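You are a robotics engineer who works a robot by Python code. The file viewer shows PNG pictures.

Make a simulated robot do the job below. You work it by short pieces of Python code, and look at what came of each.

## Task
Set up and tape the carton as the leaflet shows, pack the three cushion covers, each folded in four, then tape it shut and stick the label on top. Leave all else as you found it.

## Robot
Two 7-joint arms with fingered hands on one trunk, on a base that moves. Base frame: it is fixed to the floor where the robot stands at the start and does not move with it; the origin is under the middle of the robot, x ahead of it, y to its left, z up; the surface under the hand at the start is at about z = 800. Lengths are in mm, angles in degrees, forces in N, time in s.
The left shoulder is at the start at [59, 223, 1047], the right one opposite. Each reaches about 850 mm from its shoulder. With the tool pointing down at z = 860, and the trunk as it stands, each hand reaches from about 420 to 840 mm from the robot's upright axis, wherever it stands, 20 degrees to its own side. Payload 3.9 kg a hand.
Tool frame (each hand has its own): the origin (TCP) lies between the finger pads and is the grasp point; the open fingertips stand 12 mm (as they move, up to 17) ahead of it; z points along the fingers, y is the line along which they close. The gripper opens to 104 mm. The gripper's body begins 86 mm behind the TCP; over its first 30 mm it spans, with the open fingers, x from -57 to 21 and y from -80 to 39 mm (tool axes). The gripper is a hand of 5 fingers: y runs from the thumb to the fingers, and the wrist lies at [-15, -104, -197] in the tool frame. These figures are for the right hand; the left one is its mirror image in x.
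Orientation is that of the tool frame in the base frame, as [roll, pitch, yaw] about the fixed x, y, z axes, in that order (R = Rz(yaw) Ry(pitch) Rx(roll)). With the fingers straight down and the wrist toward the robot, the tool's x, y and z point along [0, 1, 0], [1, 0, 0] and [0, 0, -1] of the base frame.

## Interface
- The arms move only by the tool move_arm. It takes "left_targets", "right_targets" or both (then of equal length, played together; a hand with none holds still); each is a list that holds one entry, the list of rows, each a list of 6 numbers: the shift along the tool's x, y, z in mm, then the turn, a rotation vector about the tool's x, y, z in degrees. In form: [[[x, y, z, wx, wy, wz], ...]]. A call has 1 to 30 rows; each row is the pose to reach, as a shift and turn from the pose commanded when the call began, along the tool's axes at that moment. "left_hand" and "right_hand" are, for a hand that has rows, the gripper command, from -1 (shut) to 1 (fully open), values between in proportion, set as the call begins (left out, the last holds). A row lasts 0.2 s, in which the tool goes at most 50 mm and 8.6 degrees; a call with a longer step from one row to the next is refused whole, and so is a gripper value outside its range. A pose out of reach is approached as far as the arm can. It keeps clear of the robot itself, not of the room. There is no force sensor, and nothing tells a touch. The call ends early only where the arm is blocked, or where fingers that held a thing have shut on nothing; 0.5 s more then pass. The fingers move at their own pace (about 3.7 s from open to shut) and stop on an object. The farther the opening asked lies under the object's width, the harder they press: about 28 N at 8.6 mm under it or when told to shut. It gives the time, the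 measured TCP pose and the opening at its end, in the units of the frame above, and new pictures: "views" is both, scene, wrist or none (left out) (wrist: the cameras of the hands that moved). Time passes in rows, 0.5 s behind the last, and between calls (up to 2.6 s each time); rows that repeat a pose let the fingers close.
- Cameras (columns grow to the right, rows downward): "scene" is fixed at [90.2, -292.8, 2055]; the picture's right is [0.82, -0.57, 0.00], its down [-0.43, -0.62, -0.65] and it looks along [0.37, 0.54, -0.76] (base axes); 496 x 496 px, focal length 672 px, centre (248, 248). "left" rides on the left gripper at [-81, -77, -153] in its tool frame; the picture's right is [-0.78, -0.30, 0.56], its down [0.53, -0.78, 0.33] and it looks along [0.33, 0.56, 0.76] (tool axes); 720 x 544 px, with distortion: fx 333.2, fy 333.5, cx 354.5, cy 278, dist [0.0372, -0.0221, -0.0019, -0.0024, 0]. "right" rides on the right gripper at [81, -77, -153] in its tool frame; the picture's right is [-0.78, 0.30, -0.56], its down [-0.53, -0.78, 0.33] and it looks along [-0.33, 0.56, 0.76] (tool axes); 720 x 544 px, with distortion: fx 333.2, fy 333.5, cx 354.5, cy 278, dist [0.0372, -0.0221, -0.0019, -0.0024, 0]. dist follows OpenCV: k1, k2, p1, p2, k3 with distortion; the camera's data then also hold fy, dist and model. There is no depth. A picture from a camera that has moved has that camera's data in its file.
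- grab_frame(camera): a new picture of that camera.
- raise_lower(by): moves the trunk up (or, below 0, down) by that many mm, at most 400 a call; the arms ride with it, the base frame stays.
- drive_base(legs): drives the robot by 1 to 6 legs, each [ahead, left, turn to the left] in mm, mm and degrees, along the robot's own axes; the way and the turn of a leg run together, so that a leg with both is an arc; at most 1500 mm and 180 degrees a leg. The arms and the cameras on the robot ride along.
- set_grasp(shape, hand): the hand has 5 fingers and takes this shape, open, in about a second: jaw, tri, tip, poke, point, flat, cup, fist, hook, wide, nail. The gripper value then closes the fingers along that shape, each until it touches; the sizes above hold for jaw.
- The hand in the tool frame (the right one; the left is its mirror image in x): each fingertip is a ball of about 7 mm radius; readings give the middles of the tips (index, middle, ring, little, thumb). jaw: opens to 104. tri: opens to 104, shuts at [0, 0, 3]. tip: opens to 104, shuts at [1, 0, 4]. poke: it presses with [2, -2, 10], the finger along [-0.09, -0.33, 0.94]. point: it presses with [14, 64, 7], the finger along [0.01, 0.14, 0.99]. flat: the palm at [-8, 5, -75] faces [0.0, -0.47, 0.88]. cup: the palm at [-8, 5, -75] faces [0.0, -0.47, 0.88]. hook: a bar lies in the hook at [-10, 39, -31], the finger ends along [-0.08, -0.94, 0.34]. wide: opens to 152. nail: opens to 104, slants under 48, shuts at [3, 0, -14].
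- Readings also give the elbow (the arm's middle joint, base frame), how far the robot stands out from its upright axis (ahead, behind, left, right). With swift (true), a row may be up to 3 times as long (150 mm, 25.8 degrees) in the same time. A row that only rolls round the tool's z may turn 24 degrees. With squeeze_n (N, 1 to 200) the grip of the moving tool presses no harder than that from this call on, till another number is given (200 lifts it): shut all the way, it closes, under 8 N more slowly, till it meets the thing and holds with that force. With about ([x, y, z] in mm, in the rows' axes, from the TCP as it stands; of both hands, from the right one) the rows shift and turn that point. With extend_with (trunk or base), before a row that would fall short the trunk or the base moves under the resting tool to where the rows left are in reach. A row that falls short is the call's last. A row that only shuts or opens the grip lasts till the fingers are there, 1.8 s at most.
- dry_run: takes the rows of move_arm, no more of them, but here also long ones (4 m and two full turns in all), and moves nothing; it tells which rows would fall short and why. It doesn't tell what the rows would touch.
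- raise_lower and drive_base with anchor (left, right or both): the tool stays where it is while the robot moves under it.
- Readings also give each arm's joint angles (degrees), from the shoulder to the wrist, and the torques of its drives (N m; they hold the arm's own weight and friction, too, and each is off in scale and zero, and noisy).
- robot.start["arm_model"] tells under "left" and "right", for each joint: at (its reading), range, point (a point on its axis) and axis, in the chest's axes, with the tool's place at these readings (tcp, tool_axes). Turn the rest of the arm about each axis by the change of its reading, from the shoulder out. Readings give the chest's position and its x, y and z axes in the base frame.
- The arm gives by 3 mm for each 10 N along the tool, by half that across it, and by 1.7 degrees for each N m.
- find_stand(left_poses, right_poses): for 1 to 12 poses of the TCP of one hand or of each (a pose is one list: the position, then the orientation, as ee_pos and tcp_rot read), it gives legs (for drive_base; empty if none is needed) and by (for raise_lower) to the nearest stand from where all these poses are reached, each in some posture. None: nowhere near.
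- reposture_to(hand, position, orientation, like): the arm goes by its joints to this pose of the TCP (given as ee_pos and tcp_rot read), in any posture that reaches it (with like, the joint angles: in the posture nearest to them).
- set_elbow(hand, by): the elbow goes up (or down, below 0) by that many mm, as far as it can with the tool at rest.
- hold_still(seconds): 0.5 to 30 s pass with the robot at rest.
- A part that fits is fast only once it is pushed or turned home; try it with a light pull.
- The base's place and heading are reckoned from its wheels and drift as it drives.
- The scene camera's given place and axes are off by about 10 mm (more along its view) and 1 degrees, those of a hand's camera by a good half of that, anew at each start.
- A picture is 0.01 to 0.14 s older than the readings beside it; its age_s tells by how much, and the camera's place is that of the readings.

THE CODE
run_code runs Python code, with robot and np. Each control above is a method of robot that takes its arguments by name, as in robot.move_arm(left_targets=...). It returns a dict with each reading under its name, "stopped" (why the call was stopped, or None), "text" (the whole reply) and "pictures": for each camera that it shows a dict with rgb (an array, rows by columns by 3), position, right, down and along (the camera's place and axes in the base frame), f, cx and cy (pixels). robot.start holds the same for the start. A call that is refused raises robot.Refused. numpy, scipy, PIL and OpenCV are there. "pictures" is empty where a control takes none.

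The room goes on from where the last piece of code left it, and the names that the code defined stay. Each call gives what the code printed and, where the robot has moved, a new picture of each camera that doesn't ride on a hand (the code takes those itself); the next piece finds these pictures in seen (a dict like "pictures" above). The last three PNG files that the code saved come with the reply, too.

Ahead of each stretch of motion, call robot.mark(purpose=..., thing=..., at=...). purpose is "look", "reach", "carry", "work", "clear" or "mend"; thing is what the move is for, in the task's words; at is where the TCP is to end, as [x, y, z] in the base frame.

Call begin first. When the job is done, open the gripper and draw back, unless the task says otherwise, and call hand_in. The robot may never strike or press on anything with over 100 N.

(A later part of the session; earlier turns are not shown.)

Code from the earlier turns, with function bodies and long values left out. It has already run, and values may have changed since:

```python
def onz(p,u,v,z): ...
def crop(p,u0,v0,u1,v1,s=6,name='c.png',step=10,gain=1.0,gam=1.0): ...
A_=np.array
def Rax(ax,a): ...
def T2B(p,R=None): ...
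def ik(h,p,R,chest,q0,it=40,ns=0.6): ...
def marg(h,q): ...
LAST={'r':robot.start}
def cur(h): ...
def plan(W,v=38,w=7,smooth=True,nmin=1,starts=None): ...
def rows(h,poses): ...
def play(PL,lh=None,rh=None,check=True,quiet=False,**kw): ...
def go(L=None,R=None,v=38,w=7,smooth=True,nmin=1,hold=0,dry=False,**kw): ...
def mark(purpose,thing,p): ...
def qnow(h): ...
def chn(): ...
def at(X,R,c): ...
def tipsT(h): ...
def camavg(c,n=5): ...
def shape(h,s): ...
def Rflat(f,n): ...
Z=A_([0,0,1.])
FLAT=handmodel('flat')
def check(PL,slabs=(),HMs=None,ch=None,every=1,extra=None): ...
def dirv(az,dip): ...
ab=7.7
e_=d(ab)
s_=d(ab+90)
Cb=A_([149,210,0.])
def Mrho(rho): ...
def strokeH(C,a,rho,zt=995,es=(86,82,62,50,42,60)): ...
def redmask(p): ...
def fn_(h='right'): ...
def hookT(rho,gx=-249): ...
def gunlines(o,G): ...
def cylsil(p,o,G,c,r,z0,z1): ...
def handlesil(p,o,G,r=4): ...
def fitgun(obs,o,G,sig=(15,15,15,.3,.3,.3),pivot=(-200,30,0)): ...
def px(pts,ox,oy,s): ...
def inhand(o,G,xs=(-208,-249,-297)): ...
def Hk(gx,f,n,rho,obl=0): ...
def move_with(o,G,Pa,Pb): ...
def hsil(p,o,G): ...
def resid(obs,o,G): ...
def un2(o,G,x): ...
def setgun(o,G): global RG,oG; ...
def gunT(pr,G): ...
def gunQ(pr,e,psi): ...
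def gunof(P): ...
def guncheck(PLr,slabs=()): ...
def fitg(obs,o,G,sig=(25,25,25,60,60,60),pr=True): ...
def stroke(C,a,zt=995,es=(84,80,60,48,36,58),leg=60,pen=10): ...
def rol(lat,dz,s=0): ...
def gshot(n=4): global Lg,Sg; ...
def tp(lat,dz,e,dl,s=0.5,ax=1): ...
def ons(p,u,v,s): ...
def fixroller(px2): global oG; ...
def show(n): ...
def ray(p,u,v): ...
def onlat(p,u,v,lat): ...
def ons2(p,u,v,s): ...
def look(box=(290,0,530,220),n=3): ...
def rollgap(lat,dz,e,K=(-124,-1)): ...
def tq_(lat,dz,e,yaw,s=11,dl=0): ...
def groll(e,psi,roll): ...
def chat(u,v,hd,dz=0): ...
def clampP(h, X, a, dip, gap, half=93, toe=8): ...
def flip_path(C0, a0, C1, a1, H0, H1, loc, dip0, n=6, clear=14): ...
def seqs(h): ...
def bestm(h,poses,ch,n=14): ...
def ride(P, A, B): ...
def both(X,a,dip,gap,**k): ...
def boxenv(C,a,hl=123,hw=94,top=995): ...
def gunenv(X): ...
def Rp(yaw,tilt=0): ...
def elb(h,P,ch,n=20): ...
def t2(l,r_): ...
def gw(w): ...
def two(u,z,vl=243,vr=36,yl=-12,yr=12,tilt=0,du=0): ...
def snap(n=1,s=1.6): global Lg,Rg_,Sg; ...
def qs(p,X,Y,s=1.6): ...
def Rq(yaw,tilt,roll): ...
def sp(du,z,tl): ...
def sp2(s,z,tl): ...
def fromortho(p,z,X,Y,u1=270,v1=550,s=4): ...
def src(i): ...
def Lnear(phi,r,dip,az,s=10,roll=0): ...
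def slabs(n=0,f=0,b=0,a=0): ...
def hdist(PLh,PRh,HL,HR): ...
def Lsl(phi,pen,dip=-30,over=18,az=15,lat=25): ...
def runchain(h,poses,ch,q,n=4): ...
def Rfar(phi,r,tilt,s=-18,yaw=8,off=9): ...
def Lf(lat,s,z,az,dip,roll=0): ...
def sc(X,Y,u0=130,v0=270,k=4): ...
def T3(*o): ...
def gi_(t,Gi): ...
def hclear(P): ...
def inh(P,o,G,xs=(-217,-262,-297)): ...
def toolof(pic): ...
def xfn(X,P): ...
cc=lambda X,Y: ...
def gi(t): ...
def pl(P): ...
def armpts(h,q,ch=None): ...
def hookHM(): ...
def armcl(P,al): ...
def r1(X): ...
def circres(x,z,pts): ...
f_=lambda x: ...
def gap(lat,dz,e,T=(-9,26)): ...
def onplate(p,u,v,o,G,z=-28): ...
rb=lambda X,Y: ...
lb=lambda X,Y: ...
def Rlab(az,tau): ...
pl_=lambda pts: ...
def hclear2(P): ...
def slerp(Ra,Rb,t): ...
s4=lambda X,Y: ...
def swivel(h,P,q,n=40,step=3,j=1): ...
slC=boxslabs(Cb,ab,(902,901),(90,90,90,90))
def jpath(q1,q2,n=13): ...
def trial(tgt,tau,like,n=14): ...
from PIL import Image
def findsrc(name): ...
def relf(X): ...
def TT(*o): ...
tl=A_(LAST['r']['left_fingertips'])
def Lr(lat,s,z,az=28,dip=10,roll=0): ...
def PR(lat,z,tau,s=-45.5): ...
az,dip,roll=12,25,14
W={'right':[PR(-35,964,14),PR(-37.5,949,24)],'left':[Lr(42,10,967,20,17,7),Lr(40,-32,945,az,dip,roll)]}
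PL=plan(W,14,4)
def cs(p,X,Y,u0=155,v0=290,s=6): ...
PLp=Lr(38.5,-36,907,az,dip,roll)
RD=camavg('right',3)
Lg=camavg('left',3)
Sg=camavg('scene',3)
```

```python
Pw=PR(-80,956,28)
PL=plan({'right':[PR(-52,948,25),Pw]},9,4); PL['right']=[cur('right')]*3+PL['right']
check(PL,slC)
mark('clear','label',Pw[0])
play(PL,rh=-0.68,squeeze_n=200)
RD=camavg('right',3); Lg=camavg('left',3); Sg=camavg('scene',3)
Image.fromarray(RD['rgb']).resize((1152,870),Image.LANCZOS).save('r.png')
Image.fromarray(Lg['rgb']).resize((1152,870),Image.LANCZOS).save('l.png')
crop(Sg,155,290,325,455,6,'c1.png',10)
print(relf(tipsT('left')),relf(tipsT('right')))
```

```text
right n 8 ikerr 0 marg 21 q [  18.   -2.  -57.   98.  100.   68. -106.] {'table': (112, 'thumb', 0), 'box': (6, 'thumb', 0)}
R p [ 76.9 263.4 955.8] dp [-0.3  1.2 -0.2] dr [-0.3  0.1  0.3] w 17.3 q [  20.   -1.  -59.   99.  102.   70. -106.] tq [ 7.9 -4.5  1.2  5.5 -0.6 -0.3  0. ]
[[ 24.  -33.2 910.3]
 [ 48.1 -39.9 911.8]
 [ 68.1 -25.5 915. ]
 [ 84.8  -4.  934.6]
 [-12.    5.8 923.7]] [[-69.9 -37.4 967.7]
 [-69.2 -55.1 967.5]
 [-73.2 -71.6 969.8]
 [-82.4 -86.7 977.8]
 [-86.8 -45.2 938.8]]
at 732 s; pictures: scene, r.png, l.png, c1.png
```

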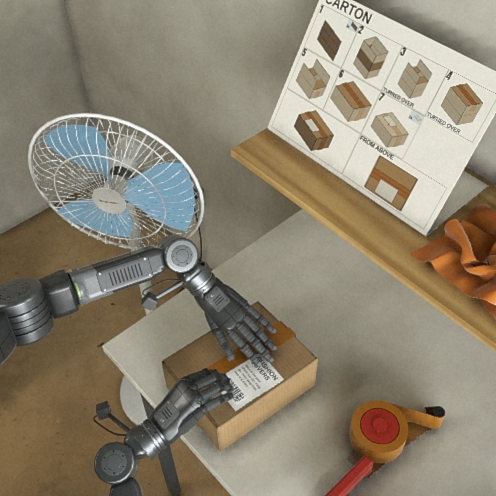

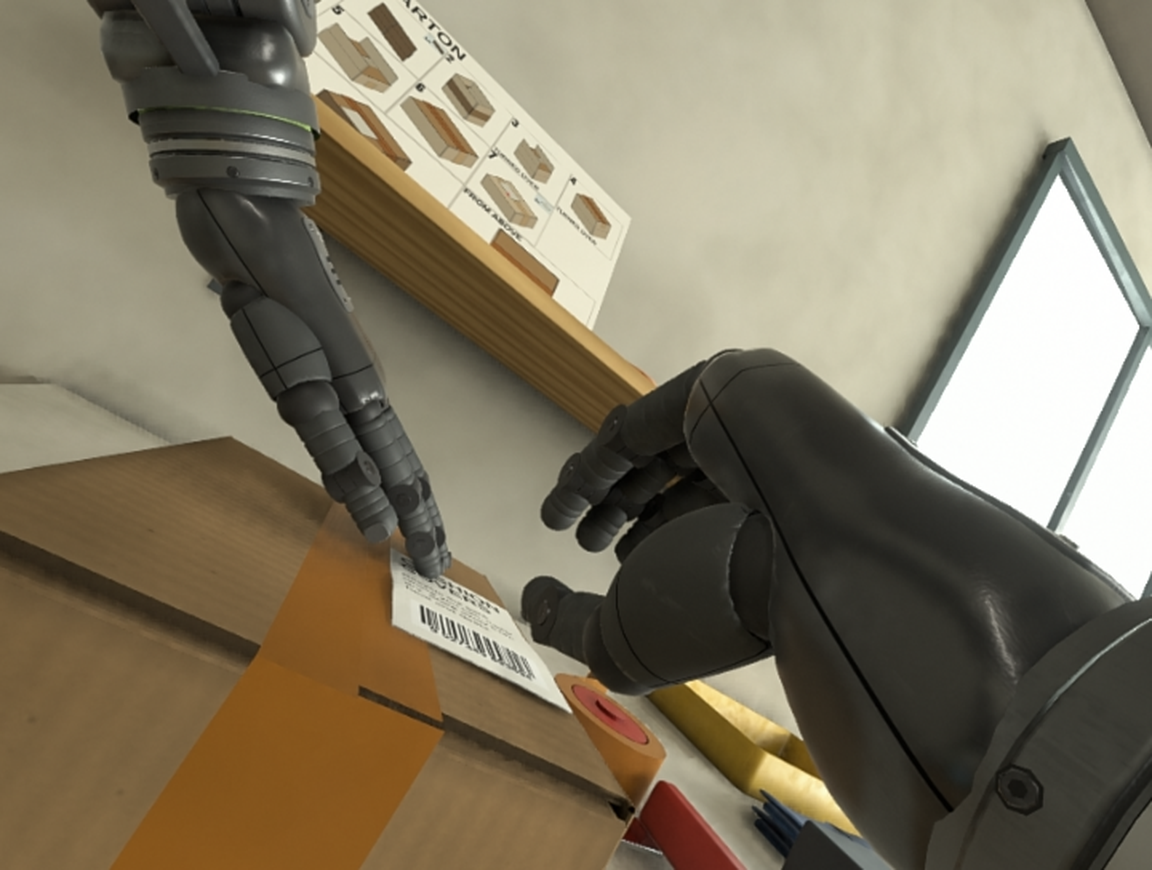

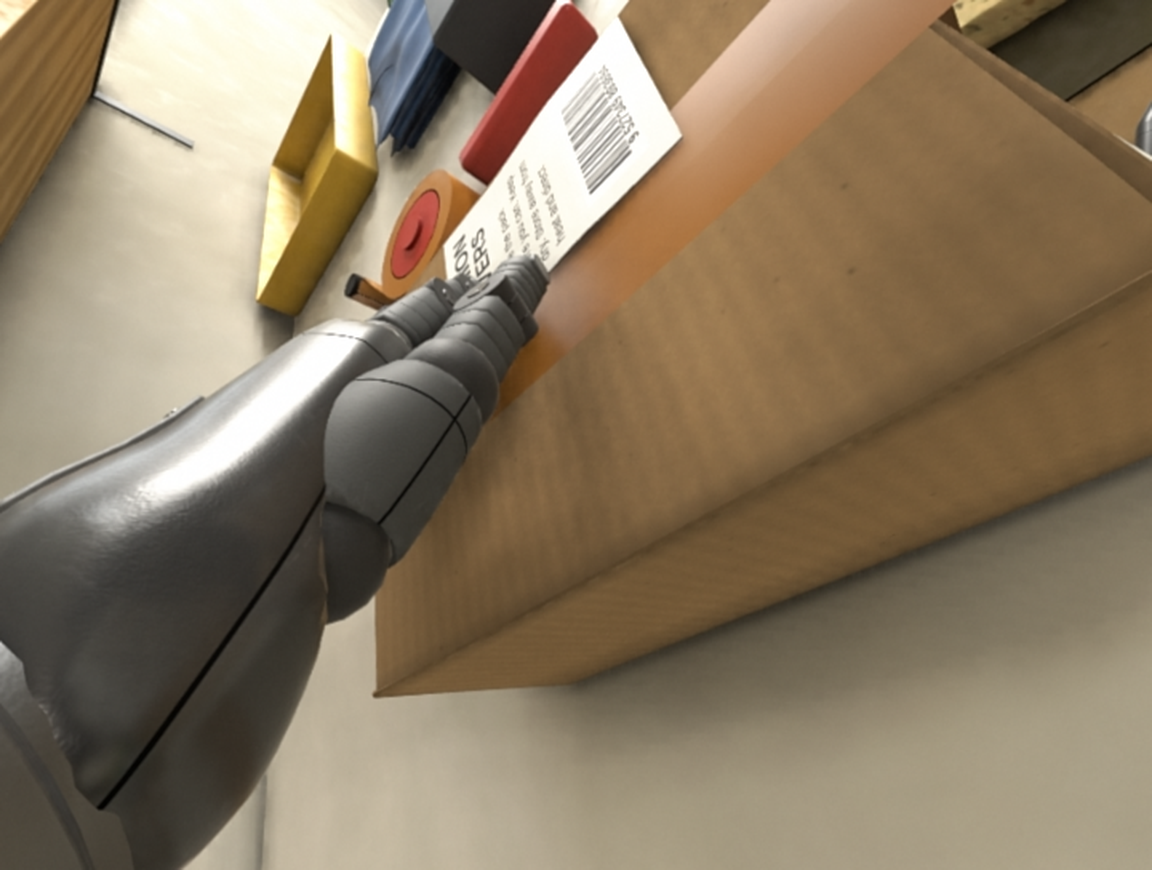

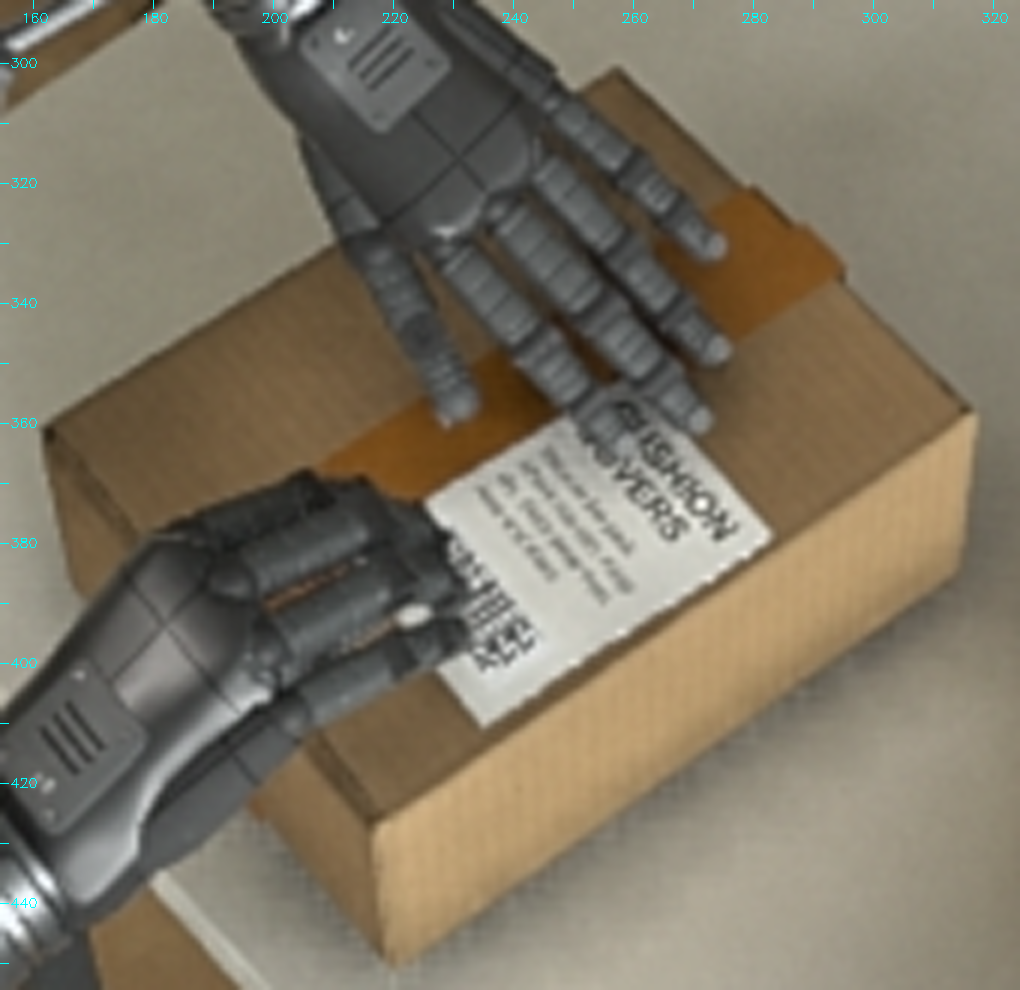

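```python
print('NL',TT(qs(RD,391,624),qs(Lg,683,137)))
print('NR',TT(qs(RD,571,712),qs(Lg,619,16),cs(Sg,483,729)))
print('FR',TT(qs(Lg,443,243),cs(Sg,774,535)),relf(onz(*cs(Sg,774,535),908)))
print('FL',relf(onz(*cs(Sg,628,381),908)),relf(onz(*qs(RD,391,547),908)))
for n,(u,v) in dict(FL=(618,66),FR=(978,410),NR=(385,825),NL=(43,430)).items(): print(n,relf(onz(*cs(Sg,u,v),907)))
crop(RD,220,310,380,470,6,'c2.png',10)
crop(Lg,260,0,460,200,5,'c3.png',10)
```

```text
NL (array([-69.9,  -8.3, 907.3]), [0.9, 0.9])
NR (array([-72.9, -84.3, 907.3]), [1.8, 0.8, 1.6])
FR (array([ 40.4, -88.5, 907.4]), [0.2, 0.2]) [ 40.  -88.8 908. ]
FL [ 38.8 -14.3 908. ] [ 45.6 -13.1 908. ]
FL [116.4  90.7 907. ]
FR [122.6 -93.7 907. ]
NR [-117.   -92.9  907. ]
NL [-123.8   90.6  907. ]
at 732 s; pictures: c2.png, c3.png
```

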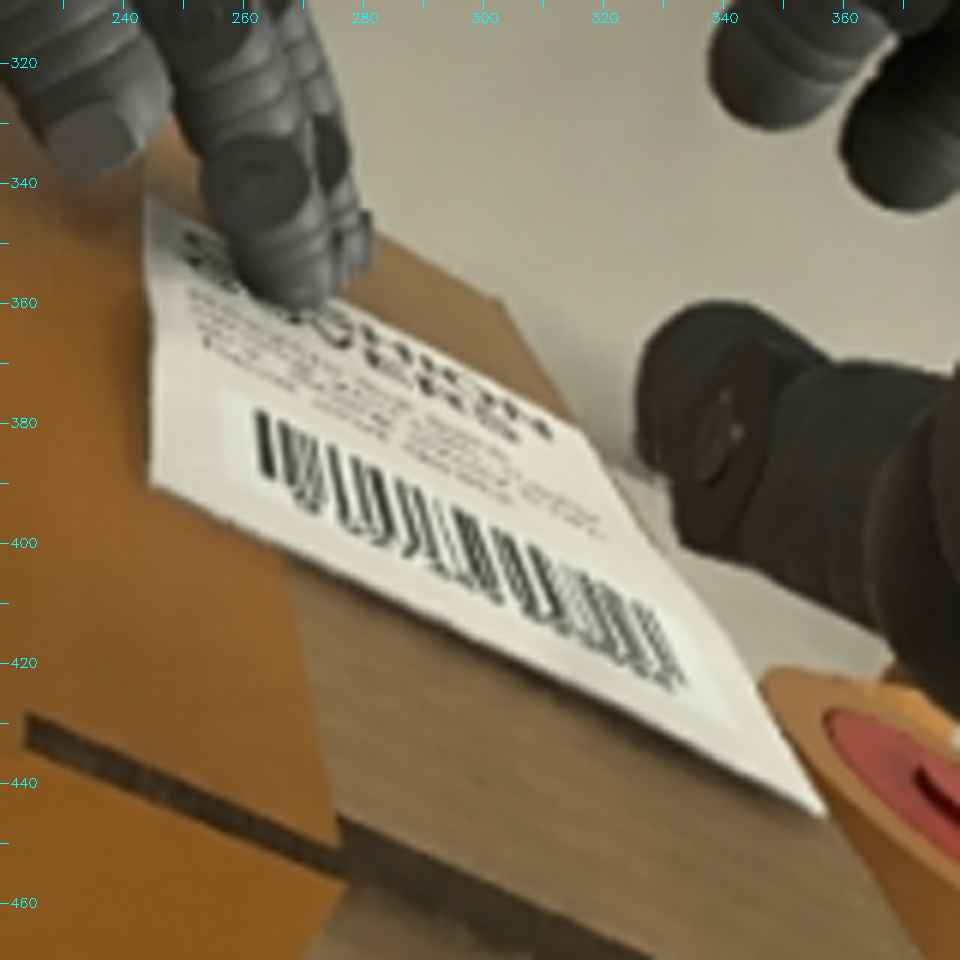

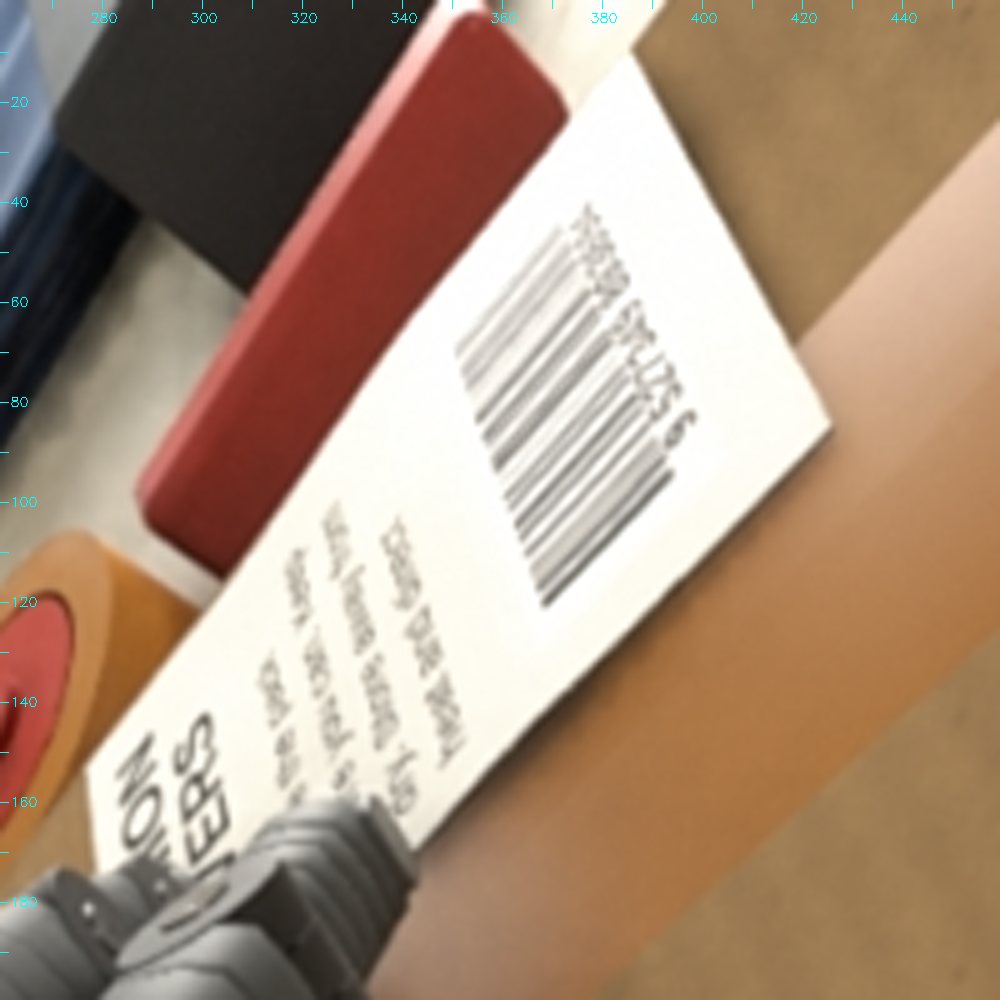

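```python
tr_=tl*[-1,1,1]
def Rr(lat,s,z,az=15,dip=20,roll=-10):
    f=dirv(ab+az,dip); R=Rax(f,roll)@Rflat(f,-Z)
    return at(Cb+lat*e_+s*s_+z*Z,R,tr_[1])
for az_,dp_,ro in((0,20,-8),(15,20,-8),(15,15,-6),(15,12,-6),(15,10,-6),(25,12,-6)):
    P=Rr(0,-48,913,az_,dp_,ro); print(az_,dp_,ro,relf(P[0]+tr_@P[1].T).tolist())
    for lat in(-65,-10,45):
        q,e=ik('right',*T2B(*Rr(lat,-48,910,az_,dp_,ro)),chn(),qnow('right')); print('    ',lat,q.round(),round(e),round(marg('right',q)))
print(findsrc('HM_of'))
```

```text
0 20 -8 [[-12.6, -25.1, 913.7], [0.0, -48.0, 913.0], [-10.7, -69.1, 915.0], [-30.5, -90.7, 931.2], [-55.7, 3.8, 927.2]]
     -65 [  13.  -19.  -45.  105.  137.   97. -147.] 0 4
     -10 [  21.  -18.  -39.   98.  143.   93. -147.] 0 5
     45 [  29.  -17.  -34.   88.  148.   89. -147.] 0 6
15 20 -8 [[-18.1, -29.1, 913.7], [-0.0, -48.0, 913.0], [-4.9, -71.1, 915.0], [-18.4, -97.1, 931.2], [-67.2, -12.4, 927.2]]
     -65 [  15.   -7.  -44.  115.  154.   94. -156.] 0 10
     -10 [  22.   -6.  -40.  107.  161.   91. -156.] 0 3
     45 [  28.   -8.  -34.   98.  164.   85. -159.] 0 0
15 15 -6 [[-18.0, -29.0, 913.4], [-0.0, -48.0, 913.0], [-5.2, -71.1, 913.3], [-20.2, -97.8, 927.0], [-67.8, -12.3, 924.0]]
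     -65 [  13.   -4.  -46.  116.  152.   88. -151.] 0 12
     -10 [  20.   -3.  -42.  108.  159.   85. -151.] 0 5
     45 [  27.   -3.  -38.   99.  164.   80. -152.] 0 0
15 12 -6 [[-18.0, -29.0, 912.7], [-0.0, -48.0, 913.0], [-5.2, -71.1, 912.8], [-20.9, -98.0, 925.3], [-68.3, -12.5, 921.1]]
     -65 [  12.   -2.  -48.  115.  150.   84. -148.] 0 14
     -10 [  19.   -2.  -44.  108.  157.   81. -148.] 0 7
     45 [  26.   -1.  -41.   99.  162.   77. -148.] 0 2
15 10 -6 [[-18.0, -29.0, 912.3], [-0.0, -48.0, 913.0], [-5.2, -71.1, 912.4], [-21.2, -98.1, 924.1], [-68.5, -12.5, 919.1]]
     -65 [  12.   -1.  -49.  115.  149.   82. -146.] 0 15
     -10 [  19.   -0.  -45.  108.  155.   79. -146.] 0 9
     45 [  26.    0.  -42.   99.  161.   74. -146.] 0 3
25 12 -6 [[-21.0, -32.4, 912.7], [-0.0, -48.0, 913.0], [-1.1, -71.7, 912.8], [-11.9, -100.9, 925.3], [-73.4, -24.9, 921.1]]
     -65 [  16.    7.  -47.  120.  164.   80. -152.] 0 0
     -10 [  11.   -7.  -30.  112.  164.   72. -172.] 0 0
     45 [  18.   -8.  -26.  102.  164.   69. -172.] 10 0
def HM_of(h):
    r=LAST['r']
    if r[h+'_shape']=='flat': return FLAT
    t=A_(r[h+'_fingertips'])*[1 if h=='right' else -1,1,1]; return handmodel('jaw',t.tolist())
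at 732 s; pictures: none, as the robot has not moved
```

```python
print([j['range'] for j in robot.start['arm_model']['right']['joints']] if 'joints' in robot.start['arm_model']['right'] else robot.start['arm_model']['right'])
for az_ in(-20,-10,0,6):
  for dp_,ro in((12,-5),(16,-6)):
    out=[]
    for lat in(-60,0,55):
        q,e=ik('right',*T2B(*Rr(lat,-48,908,az_,dp_,ro)),chn(),qnow('right')); out.append((q.round().astype(int).tolist(),round(e),round(marg('right',q))))
    P=Rr(0,-48,913,az_,dp_,ro)
    print(az_,dp_,out); print('      ',relf(P[0]+tr_@P[1].T).tolist())
```

```text
{'at': [123.19, 7.46, -90.87, 108.78, -103.61, 91.76, -78.82], 'range': [[-66.0, 170.0], [-23.0, 147.0], [-147.0, 147.0], [2.0, 144.0], [-164.0, 164.0], [-115.0, 115.0], [-172.0, 172.0]], 'point': [[39.5, -156.0, 0.2], [39.5, -225.5, 0.0], [121.1, -238.4, 53.4], [313.6, -248.5, 179.1], [314.9, -149.7, 178.4], [282.7, 51.9, 154.3], [322.8, 52.1, 116.6]], 'axis': [[0.0004, -1.0, -0.0023], [0.5478, 0.0022, -0.8366], [0.8296, -0.1308, 0.5429], [-0.5461, 0.0129, 0.8376], [-0.1568, 0.9806, -0.1173], [-0.6713, -0.1929, -0.7156], [0.7289, 0.0034, -0.6846]], 'slides': [False, False, False, False, False, False, False], 'tcp': [419.1, 67.7, -22.3], 'tool_axes': [[-0.0018, 1.0, 0.003], [0.9854, 0.0012, 0.1701], [0.1701, 0.0033, -0.9854]]}
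-20 12 [([22, -23, -51, 84, 128, 103, -117], 0, 0), ([30, -23, -46, 75, 133, 97, -116], 0, 0), ([38, -23, -42, 64, 137, 92, -114], 0, 0)]
       [[-3.7, -22.1, 913.1], [-0.0, -48.0, 913.0], [-17.6, -63.9, 912.4], [-45.9, -77.0, 924.6], [-35.3, 20.2, 922.0]]
-20 16 [([25, -23, -51, 85, 133, 106, -119], 0, 0), ([32, -23, -45, 76, 137, 100, -118], 0, 0), ([40, -23, -41, 65, 142, 94, -117], 0, 0)]
       [[-3.8, -22.1, 913.6], [-0.0, -48.0, 913.0], [-17.5, -63.9, 913.5], [-44.9, -77.3, 927.6], [-34.9, 20.0, 925.0]]
-10 12 [([13, -21, -47, 95, 125, 92, -130], 0, 2), ([21, -21, -41, 87, 130, 88, -130], 0, 2), ([29, -21, -36, 77, 135, 84, -129], 0, 2)]
       [[-8.2, -23.1, 913.1], [-0.0, -48.0, 913.0], [-14.6, -66.7, 912.4], [-40.2, -84.6, 924.6], [-46.7, 13.1, 922.0]]
-10 16 [([14, -23, -45, 95, 127, 95, -134], 0, 0), ([22, -23, -39, 87, 133, 91, -134], 0, 0), ([31, -22, -34, 78, 137, 87, -133], 0, 1)]
       [[-8.2, -23.2, 913.6], [-0.0, -48.0, 913.0], [-14.5, -66.7, 913.5], [-39.1, -84.7, 927.6], [-46.2, 12.9, 925.0]]
0 12 [([11, -14, -48, 104, 133, 88, -138], 0, 9), ([19, -14, -42, 96, 140, 84, -139], 0, 9), ([27, -14, -38, 87, 145, 80, -138], 0, 9)]
       [[-12.4, -24.9, 913.1], [-0.0, -48.0, 913.0], [-11.1, -68.9, 912.4], [-33.2, -91.0, 924.6], [-56.5, 4.0, 922.0]]
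0 16 [([12, -16, -46, 105, 136, 92, -142], 0, 7), ([21, -16, -40, 96, 142, 88, -143], 0, 7), ([28, -15, -36, 87, 147, 84, -142], 0, 8)]
       [[-12.4, -25.0, 913.6], [-0.0, -48.0, 913.0], [-11.0, -69.0, 913.5], [-32.1, -90.9, 927.6], [-56.0, 4.0, 925.0]]
6 12 [([11, -10, -48, 109, 140, 86, -142], 0, 13), ([19, -9, -42, 101, 146, 83, -143], 0, 14), ([26, -9, -39, 92, 152, 78, -142], 0, 12)]
       [[-14.7, -26.3, 913.1], [-0.0, -48.0, 913.0], [-8.9, -70.0, 912.4], [-28.6, -94.2, 924.6], [-61.7, -2.2, 922.0]]
6 16 [([13, -12, -46, 109, 142, 90, -147], 0, 11), ([21, -11, -40, 101, 149, 87, -147], 0, 12), ([28, -11, -37, 92, 154, 83, -147], 0, 10)]
       [[-14.8, -26.4, 913.6], [-0.0, -48.0, 913.0], [-8.8, -70.0, 913.5], [-27.5, -94.0, 927.6], [-61.2, -2.2, 925.0]]
at 732 s; pictures: none, as the robot has not moved
```

```python
def RF(lat,s,z,az=4,dip=14,roll=-5.5): return Rr(lat,s,z,az,dip,roll)
Lh=Lr(35,50,906,28,14,7)
W={'left':[Lr(38,-34,932,12,25,13),Lr(36,20,940,22,19,10),Lr(35,48,925,28,14,7),Lh],
   'right':[RF(-25,-48,1030,2,-18,-2),RF(-12,-48,980,4,3,-4),RF(-7,-48,948,4,12,-5.5),RF(-6,-48,926)]}
PL=plan(W,22,6); check(PL,slC,HMs={'right':FLAT,'left':FLAT})
print(relf(cur('right')[0]+tr_@cur('right')[1].T), [relf(w[0]) for w in W['right']])
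print(robot.dry_run(**{h+'_targets':rows(h,PL[h]) for h in PL})['text'][:500])
```

```text
left n 10 ikerr 0 marg 45 q [ 60.  37. -59.  58. 110. -59. -76.] {'table': (92, 'fing', 9), 'fan': (111, 'wrist', 9), 'box': (-7, 'fing', 9)}
right n 10 ikerr 0 marg 12 q [  22.  -11.  -44.  102.  147.   90. -143.] {'table': (113, 'fing', 9), 'box': (7, 'fing', 9)}
hands 55 6
[[ -56.5  -33.8 1051.2]
 [ -46.7  -57.  1058.4]
 [ -53.   -77.6 1048.5]
 [ -76.1 -100.2 1039.4]
 [ -95.1   -4.9 1027.8]] [array([-85.2, -40.9, 940.3]), array([-100.3,  -47.3,  917.5]), array([-103.9,  -49.7,  899.8]), array([-104.6,  -49.8,  881.3])]
every row is in reach
left fingertips at the last pose, as now bent (base frame): [[467.0, 375.0, 906.0], [493.0, 377.0, 907.0], [505.0, 397.0, 906.0], [513.0, 428.0, 919.0], [419.0, 398.0, 914.0]]
right fingertips at the last pose, as now bent (base frame): [[361.0, 276.0, 880.0], [365.0, 260.0, 882.0], [366.0, 244.0, 887.0], [368.0, 229.0, 901.0], [331.0, 265.0, 874.0]]
at 732 s; pictures: scene
```

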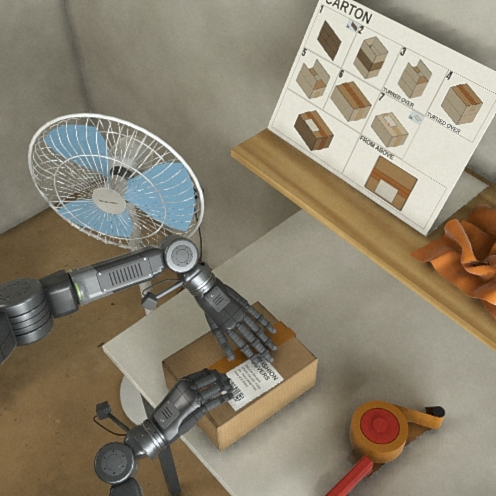

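```python
mark('reach','label',W['right'][-1][0])
shape('right','flat')
t=A_(LAST['r']['right_fingertips']); print((t-tr_).round(1))
assert np.abs(t-tr_).max()<6
PL=plan(W,22,6); play(PL)
def views():
    global RD,Lg,Sg
    RD=camavg('right',3); Lg=camavg('left',3); Sg=camavg('scene',3)
    Image.fromarray(RD['rgb']).resize((1152,870),Image.LANCZOS).save('r.png')
    Image.fromarray(Lg['rgb']).resize((1152,870),Image.LANCZOS).save('l.png')
    crop(Sg,155,290,325,455,6,'c1.png',10)
    print(relf(tipsT('left')).tolist(),relf(tipsT('right')).tolist(),sep='\n')
views()
```

```text
right flat [[11.1, 91.3, -19.4], [-10.7, 103.5, -14.9], [-31.7, 93.1, -18.6], [-54.5, 70.0, -29.7], [44.3, 54.2, -46.2]] None
[[-0.6 -3.8  4.6]
 [ 0.8 -2.5  3.8]
 [ 0.4 -1.2  1. ]
 [ 0.2 -5.5  6. ]
 [ 3.7 -2.1  0.8]]
Traceback (most recent call last):
  File "code482", line 4, in <module>
    assert np.abs(t-tr_).max()<6
           ^^^^^^^^^^^^^^^^^^^^^
AssertionError
at 733 s; pictures: scene
```

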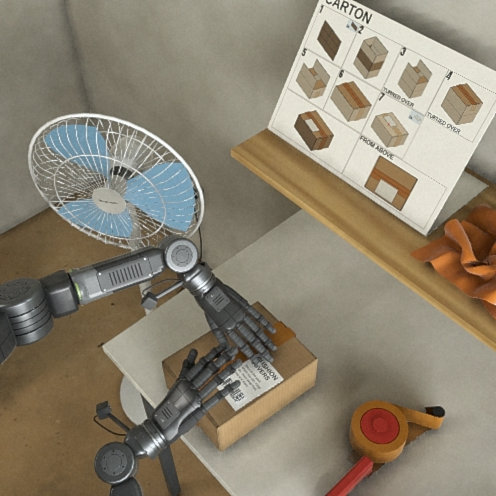

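```python
W['right'][-1]=RF(-6,-48,931); W['right'][-2]=RF(-7,-48,950,4,12,-5.5)
PL=plan(W,22,6); play(PL)
def views():
    global RD,Lg,Sg
    RD=camavg('right',3); Lg=camavg('left',3); Sg=camavg('scene',3)
    Image.fromarray(RD['rgb']).resize((1152,870),Image.LANCZOS).save('r.png')
    Image.fromarray(Lg['rgb']).resize((1152,870),Image.LANCZOS).save('l.png')
    crop(Sg,155,290,325,455,6,'c1.png',10)
    print(relf(tipsT('left')).tolist(),relf(tipsT('right')).tolist(),sep='\n')
views(); print((A_(LAST['r']['right_fingertips'])-tr_).round(1))
```

```text
L p [169.4 438.3 862.6] dp [-0.1  1.3  2. ] dr [-0.9 -0.4  0.2] w 0.0 q [ 61.  38. -61.  59. 113. -57. -76.] tq [13.9  3.3  4.7  2.4  0.2  0.3 -0.1]
R p [ 52.  261.  885.7] dp [-0.4  1.3 -0.6] dr [-0.1  0.2  0.1] w 96.0 q [  33.   -2.  -54.  103.  159.   98. -130.] tq [10.7 -4.4  2.8  5.1 -0.5 -0.4 -0. ]
[[22.1, 50.9, 911.6], [47.2, 52.1, 910.7], [61.0, 71.2, 910.9], [69.7, 101.7, 922.7], [-25.1, 78.2, 917.3]]
[[-19.8, -24.3, 932.0], [-8.0, -46.3, 927.1], [-14.1, -68.8, 935.3], [-37.0, -92.7, 944.6], [-66.1, 1.4, 939.7]]
[[-0.1  0.9 -1.4]
 [ 0.6 -2.3  2.4]
 [-1.3  2.9 -4.6]
 [-1.  -0.9 -1.5]
 [ 0.1 -0.1  1. ]]
at 736 s; pictures: scene, r.png, l.png, c1.png
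```

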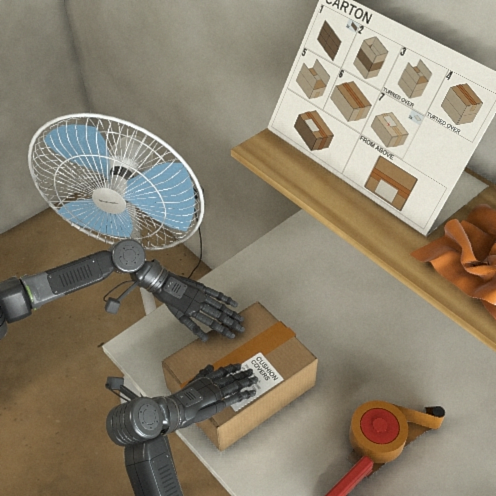

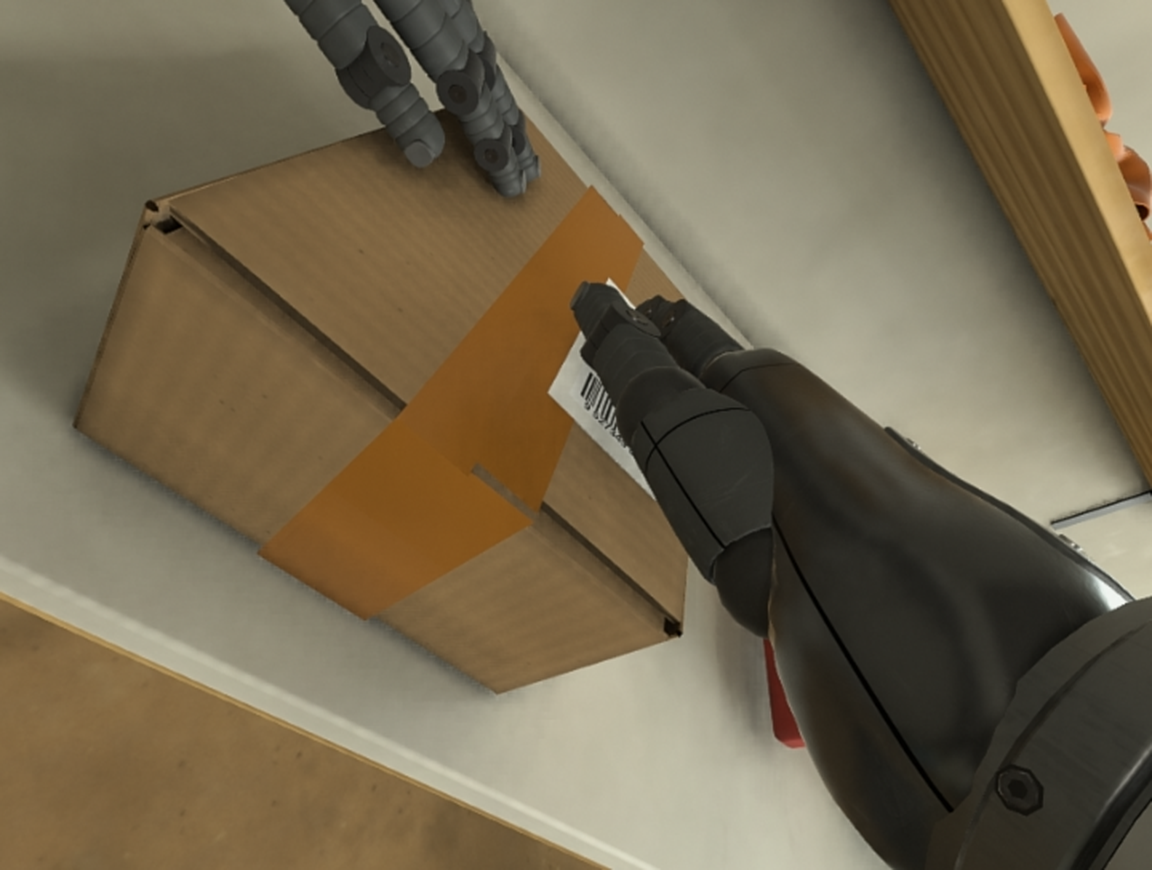

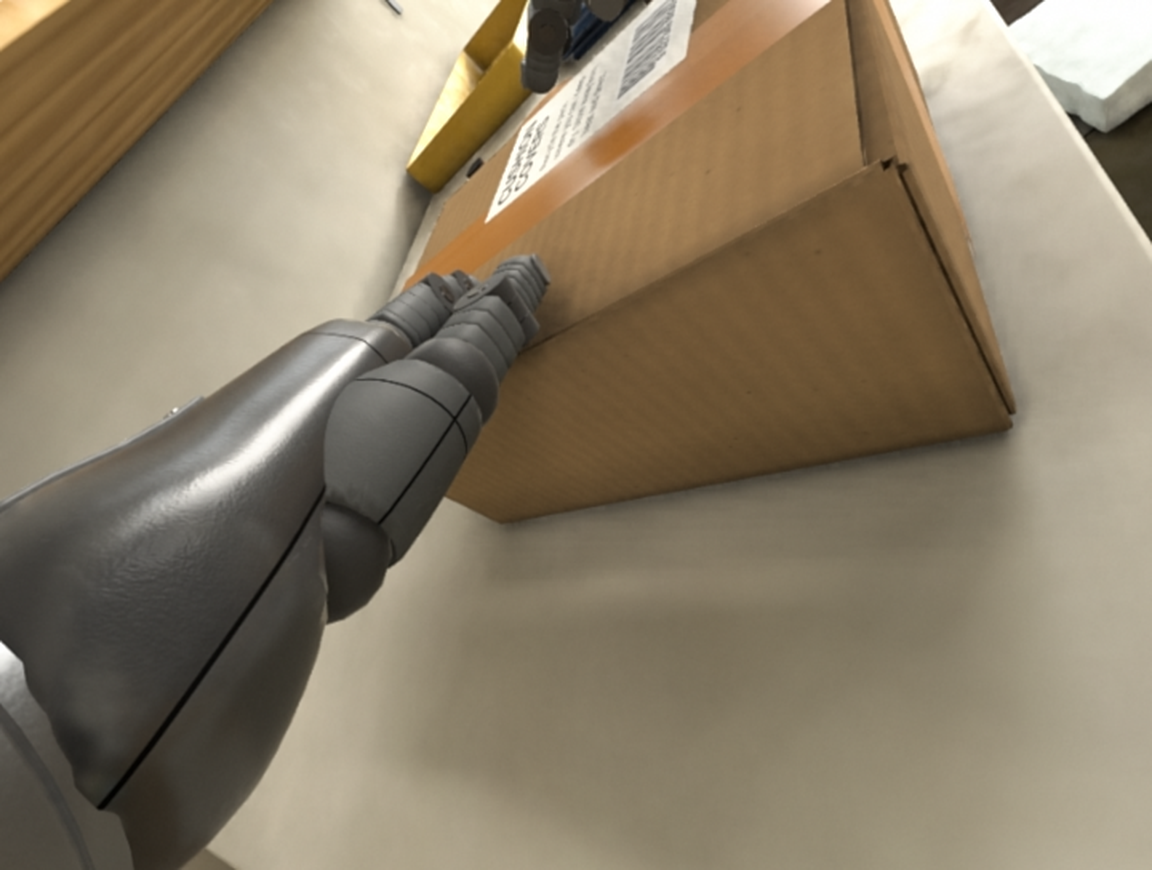

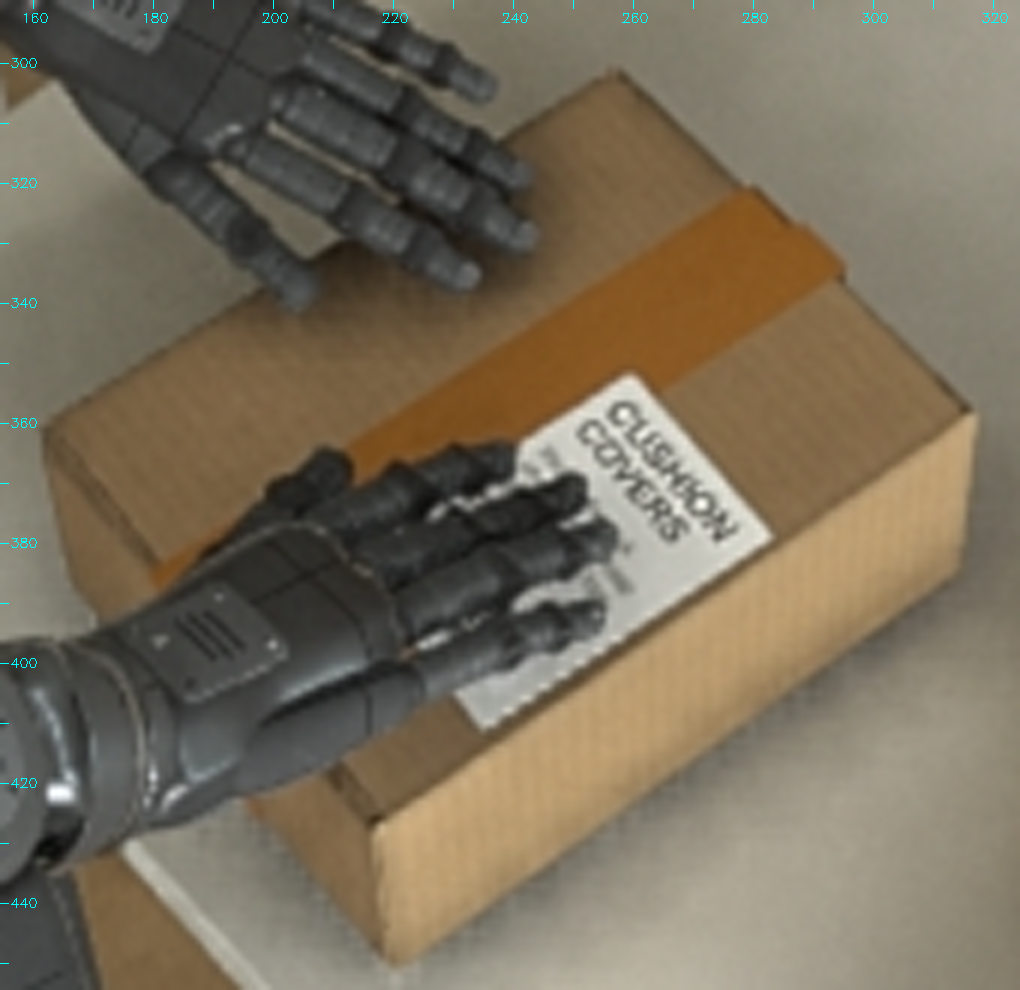

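```python
P1=RF(17,-51.2,913); P2=RF(33,-48,913)
PL=plan({'right':[RF(12,-50.5,926),P1]},14,5); PL['right']+=[P1]+plan({'right':[P2]},5,4,starts={'right':P1})['right']
check(PL,slC)
mark('work','label',P2[0])
play(PL); views()
print('FR',relf(onz(*cs(Sg,774,535),907.4)))
```

```text
right n 8 ikerr 0 marg 7 q [  27.   -9.  -42.   95.  151.   85. -141.] {'table': (100, 'fing', 2), 'box': (-5, 'fing', 7)}
R p [ 90.3 257.8 867.6] dp [-1.   1.  -0.7] dr [-0.1  0.1  0. ] w 96.0 q [  35.   -1.  -52.   96.  161.   91. -130.] tq [10.8 -4.   2.9  5.7 -0.5 -0.5  0. ]
[[21.3, 51.8, 910.8], [47.3, 52.7, 910.1], [61.8, 70.8, 913.7], [69.8, 101.3, 923.6], [-25.1, 77.9, 918.2]]
[[18.6, -24.7, 914.0], [32.3, -46.7, 912.3], [24.2, -69.3, 917.4], [1.3, -93.1, 926.6], [-27.6, 1.0, 921.7]]
FR [ 40.2 -88.6 907.4]
at 738 s; pictures: scene, r.png, l.png, c1.png
```

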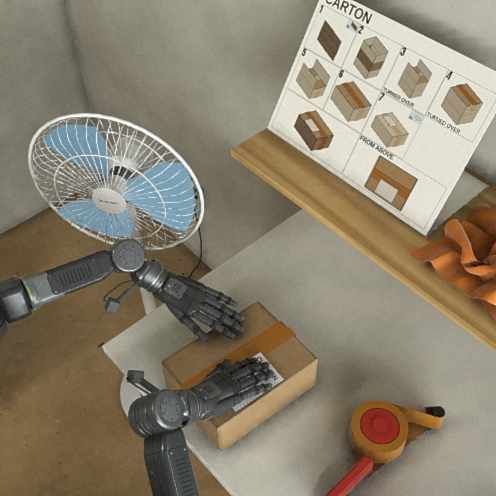

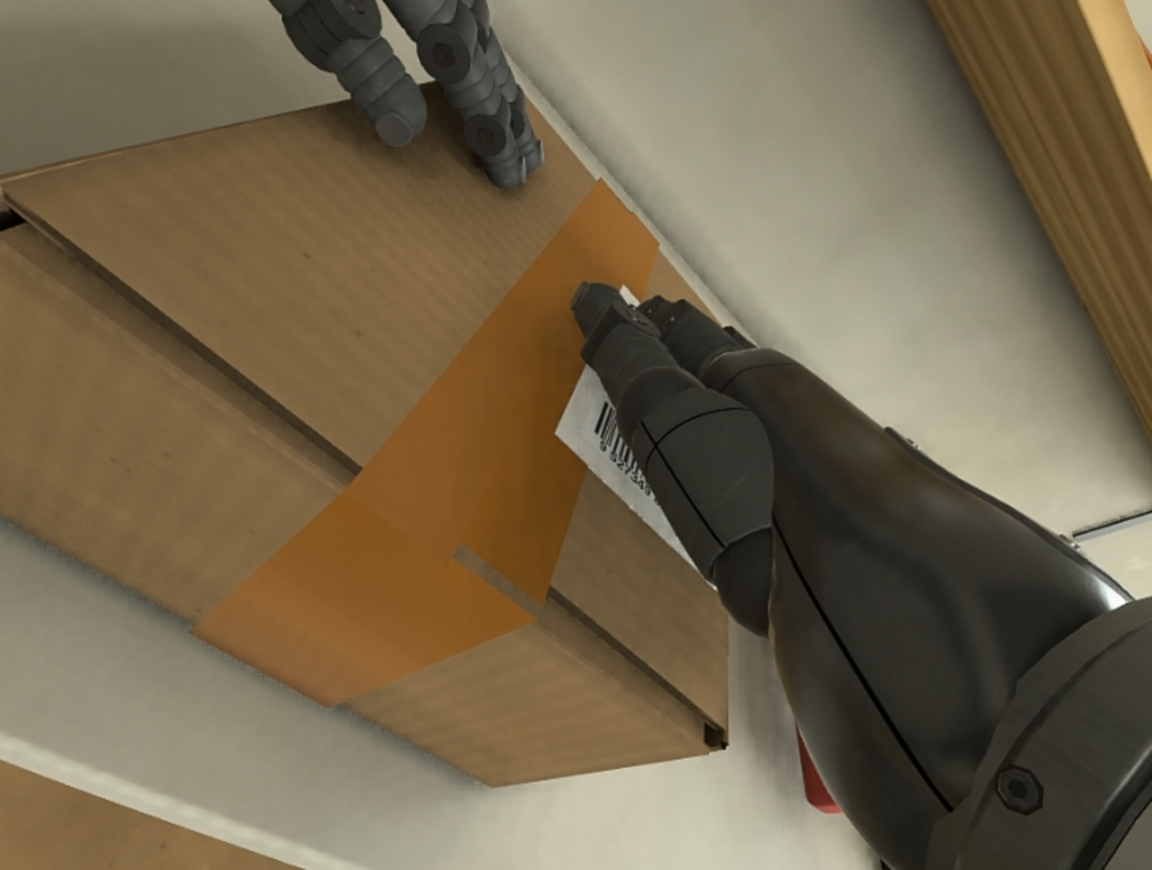

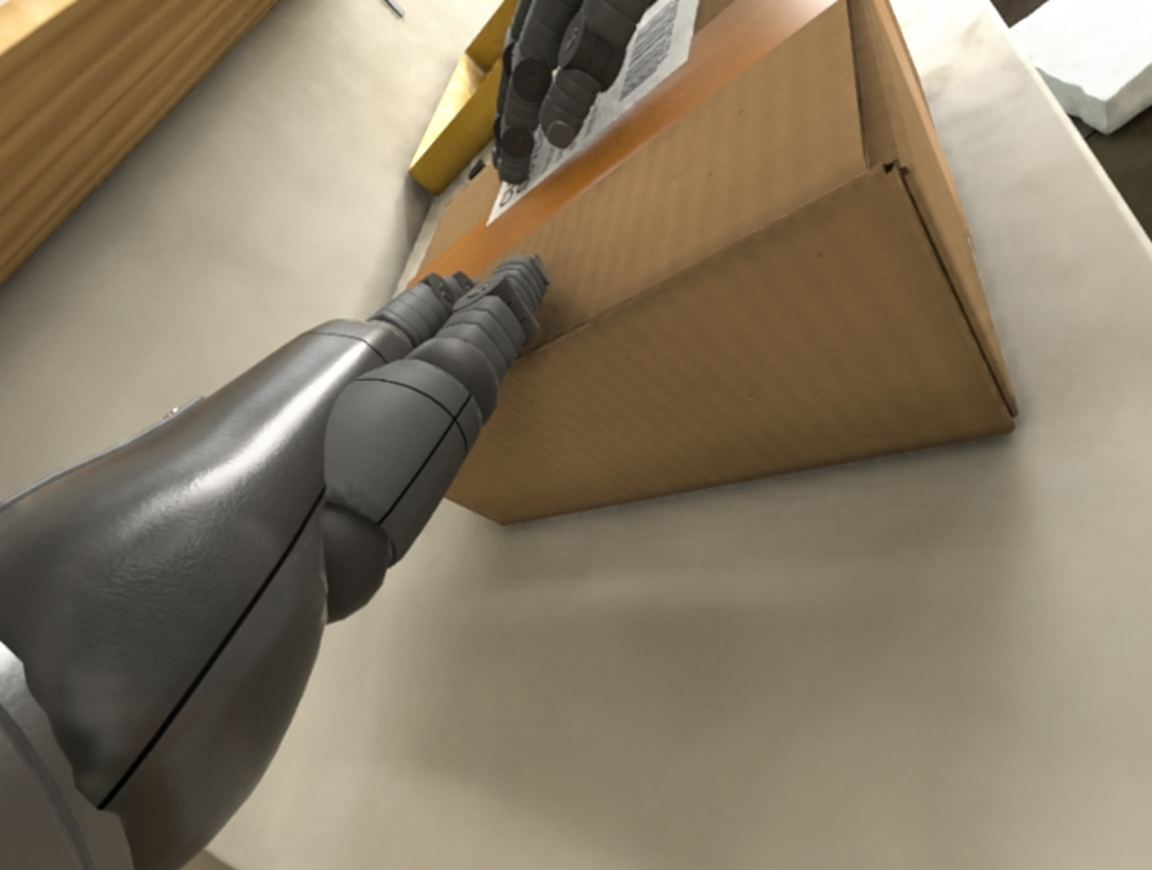

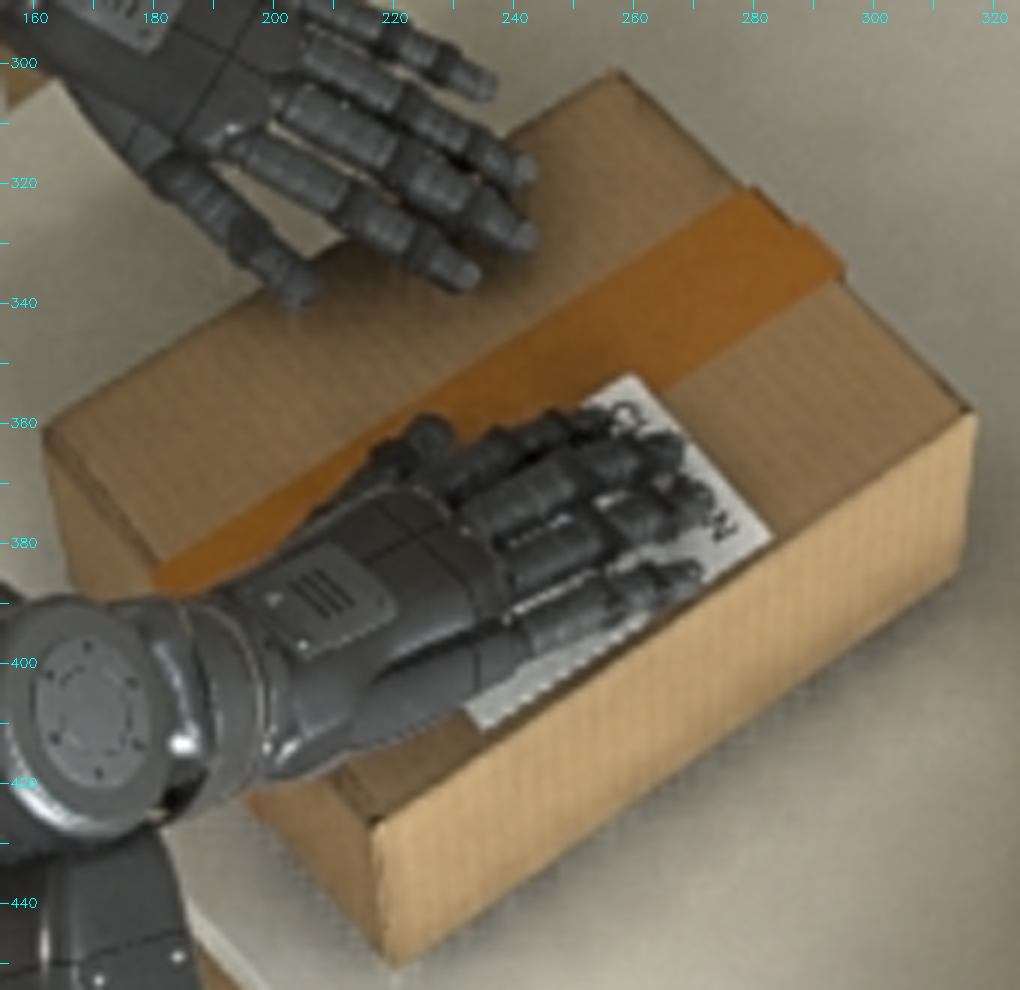

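```python
def RG(lat,s,z): return RF(lat,s,z,2,17,-3)
Lh2=Lr(35,50,900,28,17,8)
Pa=RG(36,-41,902); Pb=RG(-62,-37,902)
A1=plan({'left':[Lh2],'right':[RG(35,-42,912),Pa]},6,3)
B1=plan({'right':[Pb]},9,4,starts={'right':Pa})['right']
PL={'right':A1['right']+[Pa]*2+B1+[Pb],'left':A1['left']+[Lh2]*(3+len(B1))}
check(PL,slC)
mark('work','label',Pb[0])
play(PL); views()
```

```text
right n 18 ikerr 0 marg 5 q [  16.  -13.  -49.  105.  142.   94. -137.] {'table': (89, 'fing', 3), 'box': (-7, 'fing', 17)}
left n 18 ikerr 0 marg 53 q [ 60.  36. -57.  60. 104. -60. -73.] {'table': (86, 'fing', 3), 'fan': (112, 'wrist', 0), 'box': (-7, 'fing', 17)}
hands 42 6
R p [ -2.7 282.5 866.9] dp [1.6 1.  4.2] dr [-0.1 -1.5 -0.3] w 96.0 q [  33.   -2.  -64.  105.  159.  104. -118.] tq [ 5.7 -4.1  1.   3.2  0.7  0.5 -0.2]
L p [170.2 439.  866.3] dp [ 0.6 -0.5  6.6] dr [-2.1 -0.9  0.2] w 0.0 q [ 63.  39. -65.  60. 113. -56. -76.] tq [11.5  3.7  2.3  0.7 -1.  -0.2 -0.1]
[[21.7, 51.1, 909.1], [47.7, 52.1, 909.9], [62.1, 69.0, 916.2], [70.3, 100.1, 925.2], [-24.6, 77.2, 918.9]]
[[-73.8, -14.6, 910.7], [-61.0, -35.6, 911.4], [-70.4, -58.6, 913.4], [-94.3, -81.5, 922.2], [-118.4, 14.0, 921.9]]
at 742 s; pictures: scene, r.png, l.png, c1.png
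```

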